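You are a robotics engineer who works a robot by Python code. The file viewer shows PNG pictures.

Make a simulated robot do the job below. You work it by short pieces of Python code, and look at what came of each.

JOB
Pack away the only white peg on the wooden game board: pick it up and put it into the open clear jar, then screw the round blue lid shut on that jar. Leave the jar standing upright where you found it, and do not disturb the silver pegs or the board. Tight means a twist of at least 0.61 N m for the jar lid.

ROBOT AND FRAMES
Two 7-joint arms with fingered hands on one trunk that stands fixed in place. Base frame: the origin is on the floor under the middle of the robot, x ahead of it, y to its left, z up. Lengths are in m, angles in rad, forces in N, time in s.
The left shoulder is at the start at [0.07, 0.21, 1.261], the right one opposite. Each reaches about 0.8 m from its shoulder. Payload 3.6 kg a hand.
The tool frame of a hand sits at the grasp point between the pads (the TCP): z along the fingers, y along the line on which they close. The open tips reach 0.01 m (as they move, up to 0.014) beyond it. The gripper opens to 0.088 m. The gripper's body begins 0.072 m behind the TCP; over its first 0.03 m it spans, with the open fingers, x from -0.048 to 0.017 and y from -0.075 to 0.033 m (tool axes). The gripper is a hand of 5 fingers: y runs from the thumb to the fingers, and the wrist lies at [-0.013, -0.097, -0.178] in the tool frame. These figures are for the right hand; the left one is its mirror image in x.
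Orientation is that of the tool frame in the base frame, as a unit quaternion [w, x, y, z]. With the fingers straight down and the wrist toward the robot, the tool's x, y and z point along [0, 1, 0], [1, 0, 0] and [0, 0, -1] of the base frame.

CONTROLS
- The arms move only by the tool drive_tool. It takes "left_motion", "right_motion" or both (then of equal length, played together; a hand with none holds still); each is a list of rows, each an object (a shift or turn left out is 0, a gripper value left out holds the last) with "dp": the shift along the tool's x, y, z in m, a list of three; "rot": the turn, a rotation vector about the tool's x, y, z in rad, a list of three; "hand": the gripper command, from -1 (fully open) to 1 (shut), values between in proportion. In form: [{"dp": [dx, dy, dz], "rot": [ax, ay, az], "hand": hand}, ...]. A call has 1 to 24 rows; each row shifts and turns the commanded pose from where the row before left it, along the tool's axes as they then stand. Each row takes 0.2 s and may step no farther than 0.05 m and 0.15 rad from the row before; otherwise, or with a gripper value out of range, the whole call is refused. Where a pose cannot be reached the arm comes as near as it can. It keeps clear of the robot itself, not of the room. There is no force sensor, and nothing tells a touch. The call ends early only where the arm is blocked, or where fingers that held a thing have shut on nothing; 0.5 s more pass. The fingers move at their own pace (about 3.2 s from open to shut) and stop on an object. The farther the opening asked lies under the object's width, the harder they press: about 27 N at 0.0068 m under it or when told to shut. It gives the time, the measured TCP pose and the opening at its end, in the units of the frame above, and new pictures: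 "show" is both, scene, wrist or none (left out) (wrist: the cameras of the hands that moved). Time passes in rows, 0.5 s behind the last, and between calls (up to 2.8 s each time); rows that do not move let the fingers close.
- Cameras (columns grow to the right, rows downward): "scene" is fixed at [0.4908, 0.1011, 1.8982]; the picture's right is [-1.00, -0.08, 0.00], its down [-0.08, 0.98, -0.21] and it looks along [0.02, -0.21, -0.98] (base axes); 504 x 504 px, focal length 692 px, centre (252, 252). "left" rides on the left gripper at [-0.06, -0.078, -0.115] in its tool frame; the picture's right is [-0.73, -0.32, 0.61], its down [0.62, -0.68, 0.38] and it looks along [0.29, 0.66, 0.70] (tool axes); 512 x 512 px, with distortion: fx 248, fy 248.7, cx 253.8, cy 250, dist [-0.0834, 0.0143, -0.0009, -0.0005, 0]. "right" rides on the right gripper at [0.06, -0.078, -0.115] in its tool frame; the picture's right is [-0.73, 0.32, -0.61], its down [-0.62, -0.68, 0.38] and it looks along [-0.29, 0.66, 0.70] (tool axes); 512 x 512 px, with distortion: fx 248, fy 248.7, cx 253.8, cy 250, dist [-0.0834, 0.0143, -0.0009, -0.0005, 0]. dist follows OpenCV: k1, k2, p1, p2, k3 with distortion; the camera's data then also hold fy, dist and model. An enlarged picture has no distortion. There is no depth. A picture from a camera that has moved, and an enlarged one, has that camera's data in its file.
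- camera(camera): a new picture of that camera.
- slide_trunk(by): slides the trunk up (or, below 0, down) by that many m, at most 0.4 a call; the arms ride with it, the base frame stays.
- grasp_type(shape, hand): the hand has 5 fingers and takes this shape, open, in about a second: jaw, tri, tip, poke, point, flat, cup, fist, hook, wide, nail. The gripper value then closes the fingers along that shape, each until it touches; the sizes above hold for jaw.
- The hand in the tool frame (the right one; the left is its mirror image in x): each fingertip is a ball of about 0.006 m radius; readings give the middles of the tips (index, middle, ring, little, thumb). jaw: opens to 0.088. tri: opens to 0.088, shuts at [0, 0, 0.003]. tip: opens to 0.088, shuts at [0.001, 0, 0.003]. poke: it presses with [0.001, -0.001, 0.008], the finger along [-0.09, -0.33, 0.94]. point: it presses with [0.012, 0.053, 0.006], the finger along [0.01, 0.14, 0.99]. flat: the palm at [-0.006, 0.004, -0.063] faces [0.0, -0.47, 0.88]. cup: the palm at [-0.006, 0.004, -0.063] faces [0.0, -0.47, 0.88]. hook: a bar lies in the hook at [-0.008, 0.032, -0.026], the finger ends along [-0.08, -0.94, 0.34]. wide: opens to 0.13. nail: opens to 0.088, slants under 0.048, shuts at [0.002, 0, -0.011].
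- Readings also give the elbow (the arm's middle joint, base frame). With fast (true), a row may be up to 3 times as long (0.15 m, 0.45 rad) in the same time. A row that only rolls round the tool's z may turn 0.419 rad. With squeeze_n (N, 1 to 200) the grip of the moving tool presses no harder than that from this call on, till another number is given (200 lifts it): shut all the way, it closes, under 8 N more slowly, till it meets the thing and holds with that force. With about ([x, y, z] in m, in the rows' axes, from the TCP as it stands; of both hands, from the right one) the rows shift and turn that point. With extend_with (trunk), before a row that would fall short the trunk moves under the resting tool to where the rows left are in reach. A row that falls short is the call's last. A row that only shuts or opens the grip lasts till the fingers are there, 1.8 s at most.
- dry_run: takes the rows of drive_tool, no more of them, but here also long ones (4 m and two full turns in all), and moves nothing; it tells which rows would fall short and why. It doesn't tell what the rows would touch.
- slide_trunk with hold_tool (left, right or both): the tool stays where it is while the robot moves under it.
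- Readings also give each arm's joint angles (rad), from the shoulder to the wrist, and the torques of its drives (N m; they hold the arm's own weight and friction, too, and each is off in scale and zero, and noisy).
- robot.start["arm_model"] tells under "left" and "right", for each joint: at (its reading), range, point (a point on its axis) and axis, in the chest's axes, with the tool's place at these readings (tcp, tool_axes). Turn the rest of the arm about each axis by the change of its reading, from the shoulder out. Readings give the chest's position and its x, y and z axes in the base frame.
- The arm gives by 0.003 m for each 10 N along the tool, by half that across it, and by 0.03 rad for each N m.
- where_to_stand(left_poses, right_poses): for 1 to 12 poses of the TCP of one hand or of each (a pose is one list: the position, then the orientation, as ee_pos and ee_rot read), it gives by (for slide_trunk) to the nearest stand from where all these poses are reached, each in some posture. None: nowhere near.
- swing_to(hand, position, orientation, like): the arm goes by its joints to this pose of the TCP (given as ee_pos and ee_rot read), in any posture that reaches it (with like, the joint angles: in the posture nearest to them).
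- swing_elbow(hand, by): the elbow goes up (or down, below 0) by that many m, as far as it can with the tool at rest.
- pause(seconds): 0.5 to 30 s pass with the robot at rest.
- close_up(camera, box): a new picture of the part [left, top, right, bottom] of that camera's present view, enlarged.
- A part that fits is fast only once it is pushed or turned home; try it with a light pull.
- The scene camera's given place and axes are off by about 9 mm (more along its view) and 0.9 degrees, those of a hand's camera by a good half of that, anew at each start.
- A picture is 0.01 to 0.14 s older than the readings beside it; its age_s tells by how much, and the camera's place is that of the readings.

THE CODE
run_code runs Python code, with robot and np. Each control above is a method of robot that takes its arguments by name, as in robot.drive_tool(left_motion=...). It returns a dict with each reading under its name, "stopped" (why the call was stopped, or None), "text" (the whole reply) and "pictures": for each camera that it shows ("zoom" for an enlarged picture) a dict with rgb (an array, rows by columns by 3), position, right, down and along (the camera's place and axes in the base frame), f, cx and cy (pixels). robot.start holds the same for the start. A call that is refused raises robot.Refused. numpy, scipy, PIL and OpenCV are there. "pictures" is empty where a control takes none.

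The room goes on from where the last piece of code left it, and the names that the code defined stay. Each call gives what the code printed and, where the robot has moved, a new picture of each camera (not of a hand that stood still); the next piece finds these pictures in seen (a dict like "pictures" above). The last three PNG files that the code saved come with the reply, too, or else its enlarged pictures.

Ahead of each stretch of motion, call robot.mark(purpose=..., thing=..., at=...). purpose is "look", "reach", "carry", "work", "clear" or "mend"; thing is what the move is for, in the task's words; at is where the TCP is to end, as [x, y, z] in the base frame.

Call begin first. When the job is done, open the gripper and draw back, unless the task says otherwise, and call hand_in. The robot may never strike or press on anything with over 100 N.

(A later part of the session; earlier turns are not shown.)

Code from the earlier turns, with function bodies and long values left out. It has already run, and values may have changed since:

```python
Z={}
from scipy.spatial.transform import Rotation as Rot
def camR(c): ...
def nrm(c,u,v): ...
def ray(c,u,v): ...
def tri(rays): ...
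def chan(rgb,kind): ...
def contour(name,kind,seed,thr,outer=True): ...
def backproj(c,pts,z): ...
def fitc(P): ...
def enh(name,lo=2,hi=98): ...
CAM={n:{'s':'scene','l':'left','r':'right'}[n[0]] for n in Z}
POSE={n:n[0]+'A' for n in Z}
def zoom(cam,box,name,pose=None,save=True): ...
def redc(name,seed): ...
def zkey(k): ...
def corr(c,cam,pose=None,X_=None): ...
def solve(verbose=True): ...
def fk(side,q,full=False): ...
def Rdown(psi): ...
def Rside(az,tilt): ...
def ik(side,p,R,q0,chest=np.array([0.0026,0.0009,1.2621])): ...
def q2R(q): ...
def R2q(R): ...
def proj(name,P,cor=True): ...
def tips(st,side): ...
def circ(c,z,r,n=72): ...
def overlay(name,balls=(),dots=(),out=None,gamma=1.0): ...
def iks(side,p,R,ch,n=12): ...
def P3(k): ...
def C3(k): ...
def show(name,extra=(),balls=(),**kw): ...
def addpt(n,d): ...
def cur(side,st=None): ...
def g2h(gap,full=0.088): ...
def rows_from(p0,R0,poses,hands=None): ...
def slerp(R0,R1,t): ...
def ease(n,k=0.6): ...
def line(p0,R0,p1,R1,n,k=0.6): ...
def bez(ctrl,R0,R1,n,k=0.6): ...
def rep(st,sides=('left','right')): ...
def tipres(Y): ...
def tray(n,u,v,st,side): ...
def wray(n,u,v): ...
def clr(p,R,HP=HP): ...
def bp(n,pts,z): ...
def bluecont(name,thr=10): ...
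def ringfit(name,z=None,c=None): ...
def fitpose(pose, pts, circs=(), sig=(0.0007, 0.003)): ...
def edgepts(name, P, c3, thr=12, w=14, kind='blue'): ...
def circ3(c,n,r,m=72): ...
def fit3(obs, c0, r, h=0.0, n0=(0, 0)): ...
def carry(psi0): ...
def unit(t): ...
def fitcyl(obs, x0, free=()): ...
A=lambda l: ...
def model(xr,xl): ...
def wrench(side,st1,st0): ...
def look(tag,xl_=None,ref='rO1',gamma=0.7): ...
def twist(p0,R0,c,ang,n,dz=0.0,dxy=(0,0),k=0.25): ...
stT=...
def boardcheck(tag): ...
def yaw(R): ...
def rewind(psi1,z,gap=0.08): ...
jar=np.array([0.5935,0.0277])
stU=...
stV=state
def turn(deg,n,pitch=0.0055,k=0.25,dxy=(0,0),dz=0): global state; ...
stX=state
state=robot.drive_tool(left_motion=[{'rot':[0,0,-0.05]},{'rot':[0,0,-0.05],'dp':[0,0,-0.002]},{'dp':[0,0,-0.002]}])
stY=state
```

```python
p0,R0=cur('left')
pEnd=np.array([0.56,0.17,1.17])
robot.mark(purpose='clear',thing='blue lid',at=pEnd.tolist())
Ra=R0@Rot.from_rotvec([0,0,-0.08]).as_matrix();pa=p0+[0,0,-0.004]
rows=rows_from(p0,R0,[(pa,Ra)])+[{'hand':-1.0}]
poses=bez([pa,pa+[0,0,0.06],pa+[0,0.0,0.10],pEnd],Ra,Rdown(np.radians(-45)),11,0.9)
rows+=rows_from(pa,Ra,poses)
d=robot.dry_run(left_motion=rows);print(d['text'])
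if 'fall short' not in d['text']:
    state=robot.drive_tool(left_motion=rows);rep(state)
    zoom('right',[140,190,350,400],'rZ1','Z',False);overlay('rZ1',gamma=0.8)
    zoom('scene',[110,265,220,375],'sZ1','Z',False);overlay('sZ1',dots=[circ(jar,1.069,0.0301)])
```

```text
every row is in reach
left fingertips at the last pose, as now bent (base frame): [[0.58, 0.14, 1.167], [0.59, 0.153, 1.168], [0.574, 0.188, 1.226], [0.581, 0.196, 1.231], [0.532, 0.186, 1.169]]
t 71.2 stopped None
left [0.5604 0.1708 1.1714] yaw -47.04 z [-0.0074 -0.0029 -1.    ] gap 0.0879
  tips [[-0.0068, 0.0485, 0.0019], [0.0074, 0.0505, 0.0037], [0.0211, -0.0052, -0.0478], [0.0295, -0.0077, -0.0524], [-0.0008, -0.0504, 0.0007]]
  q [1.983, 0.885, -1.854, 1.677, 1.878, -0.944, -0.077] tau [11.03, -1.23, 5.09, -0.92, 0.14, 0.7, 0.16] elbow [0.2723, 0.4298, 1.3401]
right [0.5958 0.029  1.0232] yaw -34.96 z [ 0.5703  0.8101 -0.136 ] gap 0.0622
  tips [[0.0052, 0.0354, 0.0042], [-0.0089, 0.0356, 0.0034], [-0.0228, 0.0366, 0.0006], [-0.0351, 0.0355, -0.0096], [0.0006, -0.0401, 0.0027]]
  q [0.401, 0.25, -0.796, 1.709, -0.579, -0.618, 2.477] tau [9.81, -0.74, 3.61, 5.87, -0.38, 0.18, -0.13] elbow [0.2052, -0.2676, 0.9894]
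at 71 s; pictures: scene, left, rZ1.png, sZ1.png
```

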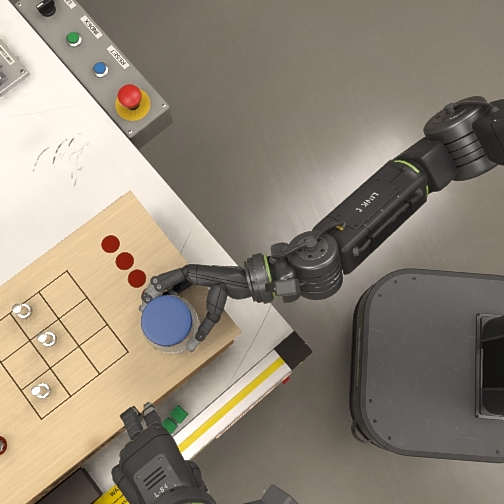

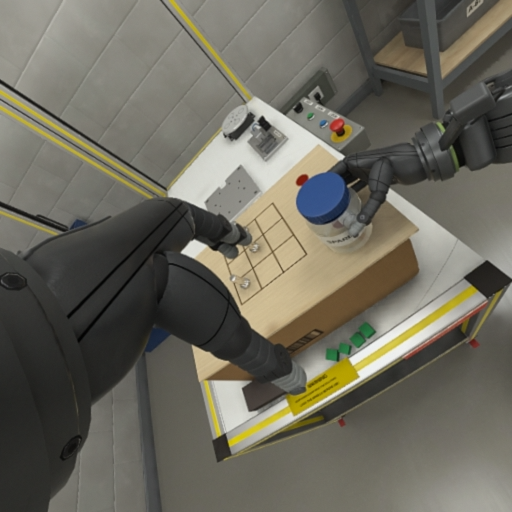

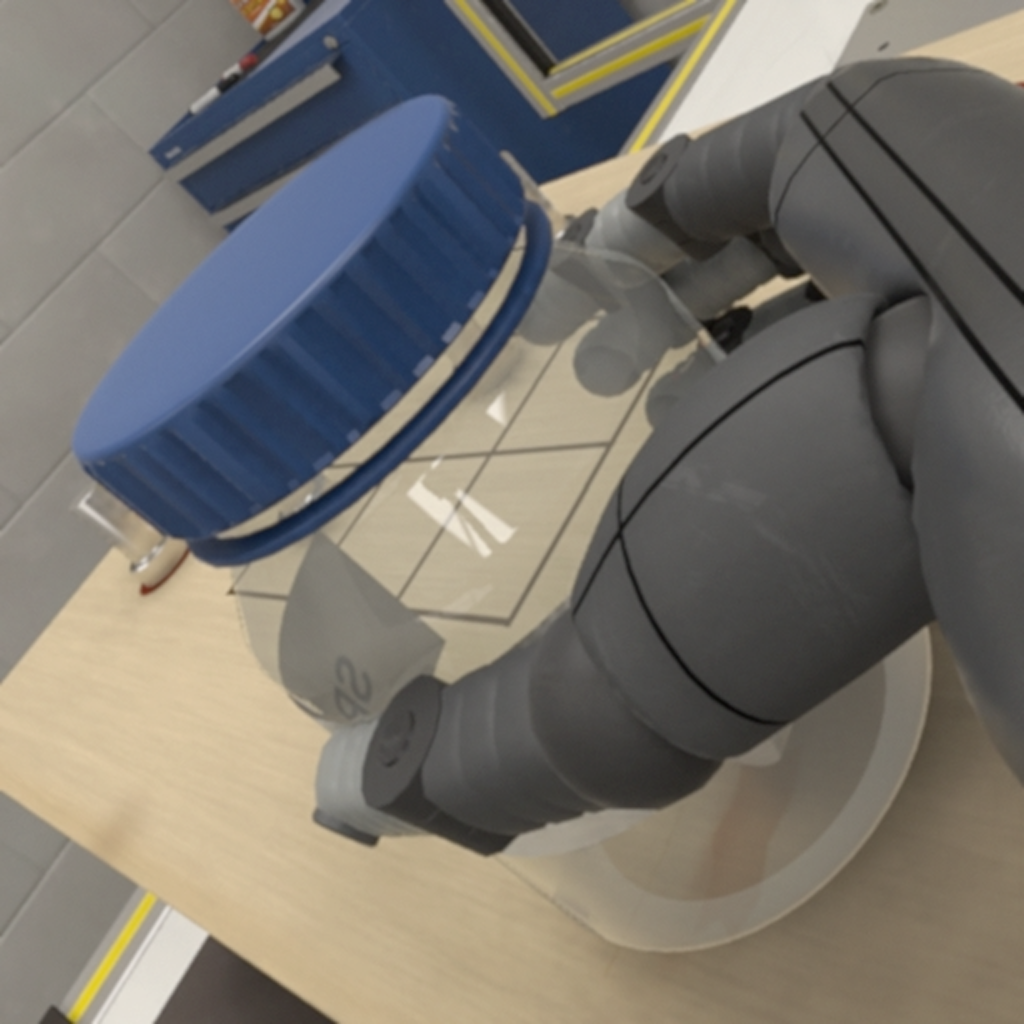

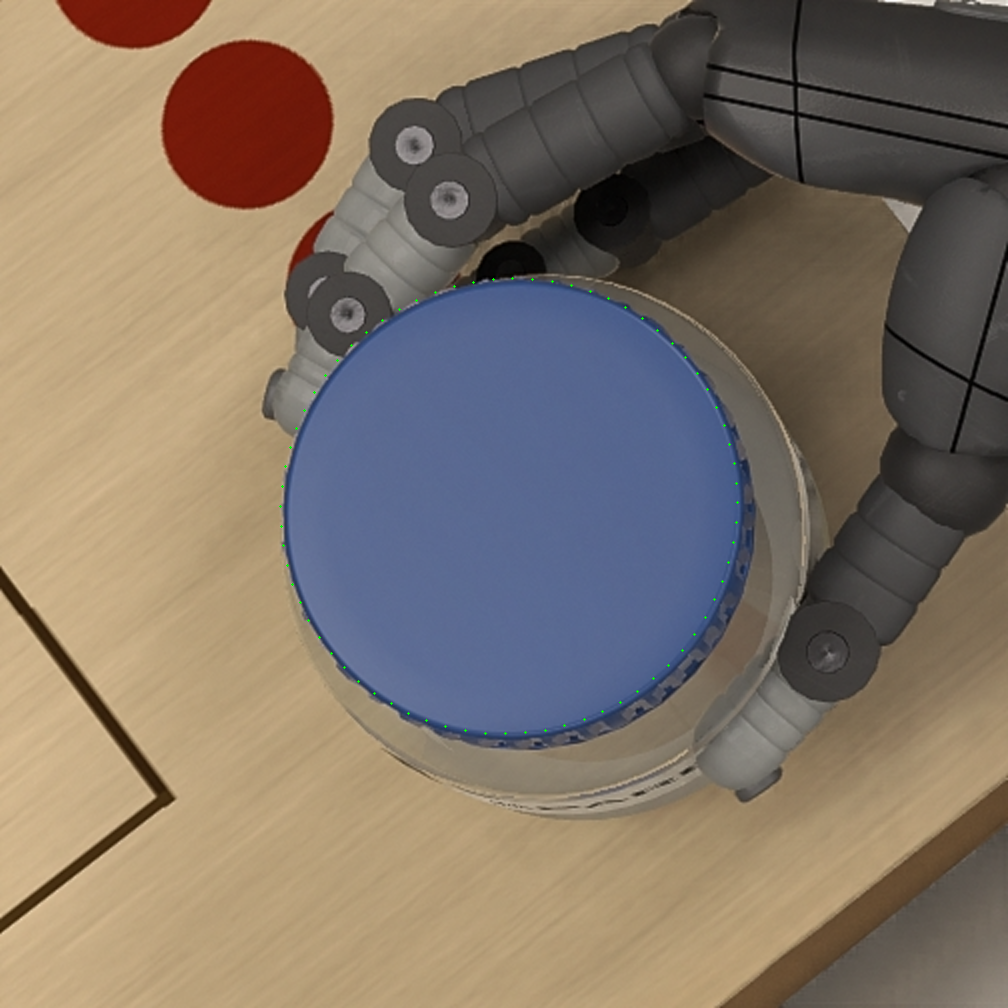

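```python
p0,R0=cur('right')
pEnd=p0-0.14*R0[:,2]+[0,0,0.035]
robot.mark(purpose='clear',thing='clear jar',at=pEnd.tolist())
pa=p0-0.001*R0[:,1]
rows=[{'hand':-1.0},{}]+rows_from(p0,R0,bez([p0,pa-0.02*R0[:,2],pa-0.10*R0[:,2],pEnd],R0,R0,9,0.9))
d=robot.dry_run(right_motion=rows);print(d['text'])
if 'fall short' not in d['text']:
    state=robot.drive_tool(right_motion=rows);rep(state)
    boardcheck('ZZ')
    Z['Rn']=robot.camera(camera='right')['pictures']['right'];CAM['Rn']='right';POSE['Rn']='rZZ'
    u,v=proj('Rn',np.r_[jar,1.02])[0][0]
    zoom('right',[u-85,v-95,u+85,v+75],'rZZ1','ZZ');zoom('left',[190,140,400,350],'lZZ1','ZZ')
```

```text
every row is in reach
right fingertips at the last pose, as now bent (base frame): [[0.548, -0.101, 1.082], [0.547, -0.103, 1.068], [0.544, -0.107, 1.054], [0.536, -0.117, 1.044], [0.484, -0.059, 1.075]]
t 75.3 stopped None
left [0.5613 0.1714 1.1703] yaw -47.08 z [-0.0056 -0.0022 -1.    ] gap 0.0879
  tips [[-0.0068, 0.0485, 0.0019], [0.0074, 0.0505, 0.0037], [0.0211, -0.0052, -0.0478], [0.0295, -0.0077, -0.0524], [-0.0008, -0.0504, 0.0007]]
  q [1.979, 0.883, -1.852, 1.676, 1.881, -0.942, -0.08] tau [11.42, -2.13, 4.86, -0.59, 0.03, 0.65, 0.21] elbow [0.2697, 0.4319, 1.3399]
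right [ 0.5166 -0.0834  1.0755] yaw -35.03 z [ 0.5713  0.8092 -0.1367] gap 0.0814
  tips [[0.0053, 0.0474, 0.0028], [-0.0092, 0.0493, 0.0037], [-0.0231, 0.0502, 0.0001], [-0.0355, 0.0481, -0.0158], [-0.0009, -0.0505, 0.0012]]
  q [0.223, 0.693, -0.677, 2.227, -0.363, -0.731, 2.475] tau [7.24, 4.73, 5.26, 6.3, -0.55, 0.33, -0.02] elbow [0.1482, -0.3927, 1.0247]
red2 [-0.0008  0.0005]
red3 [-0.0007  0.0005]
at 76 s; pictures: scene, right, cmp.png, rZZ1.png, lZZ1.png
```

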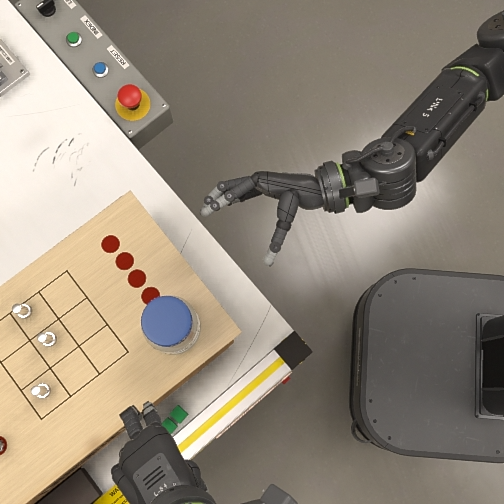

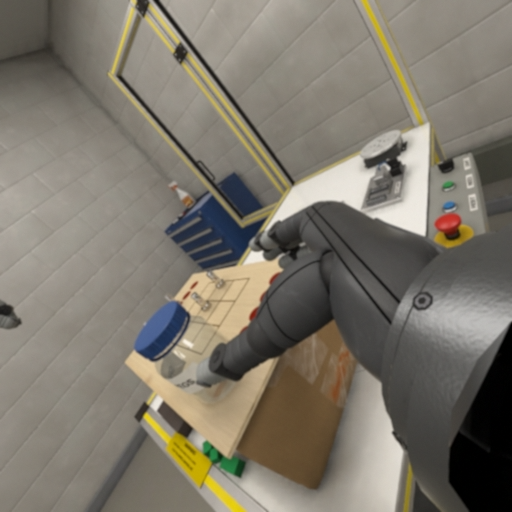

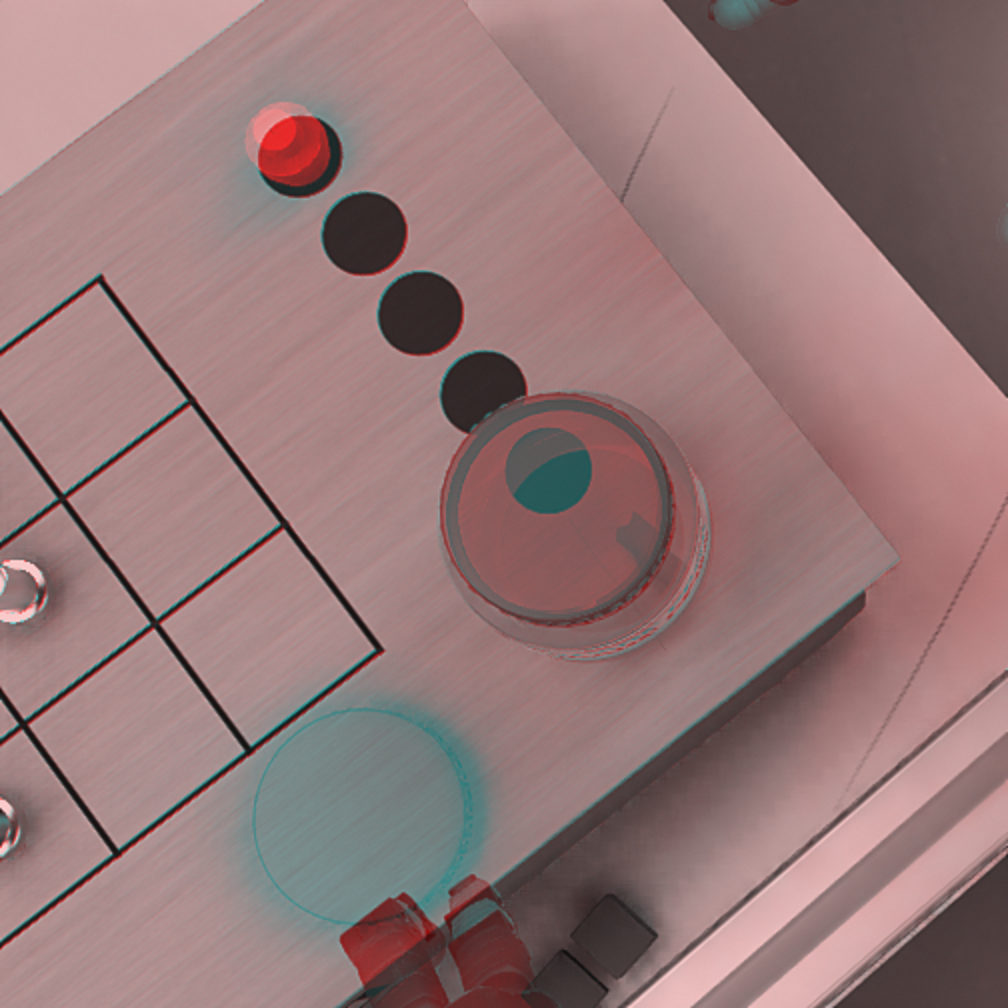

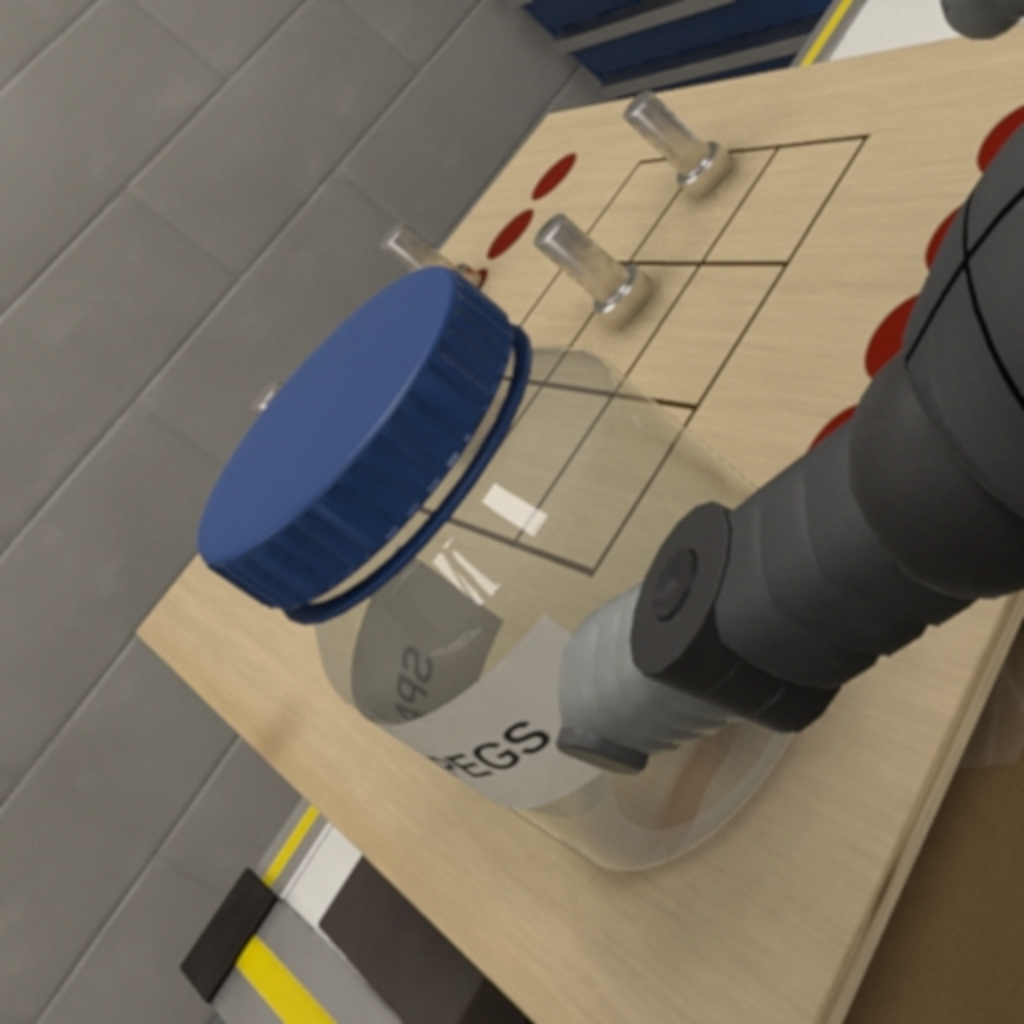

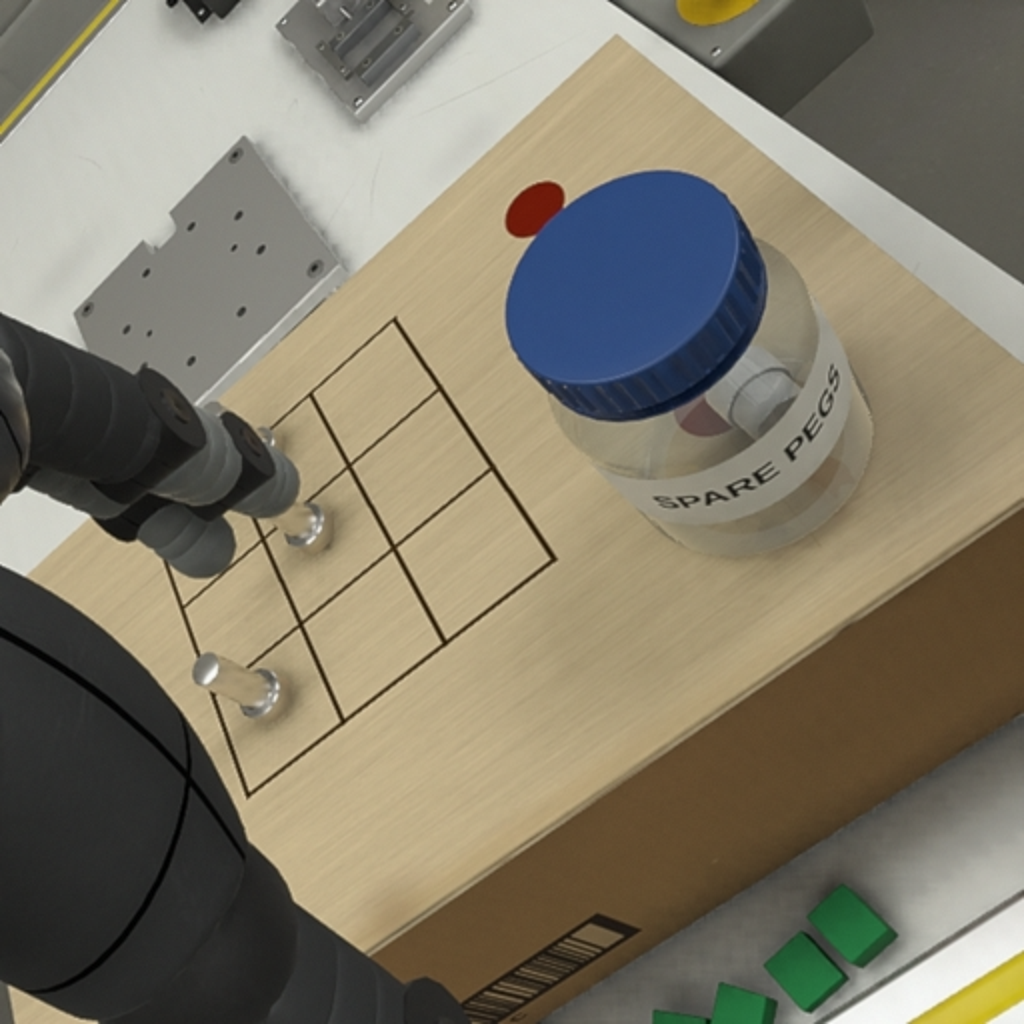

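Request:
hand_in()

```text
Handed in.
```

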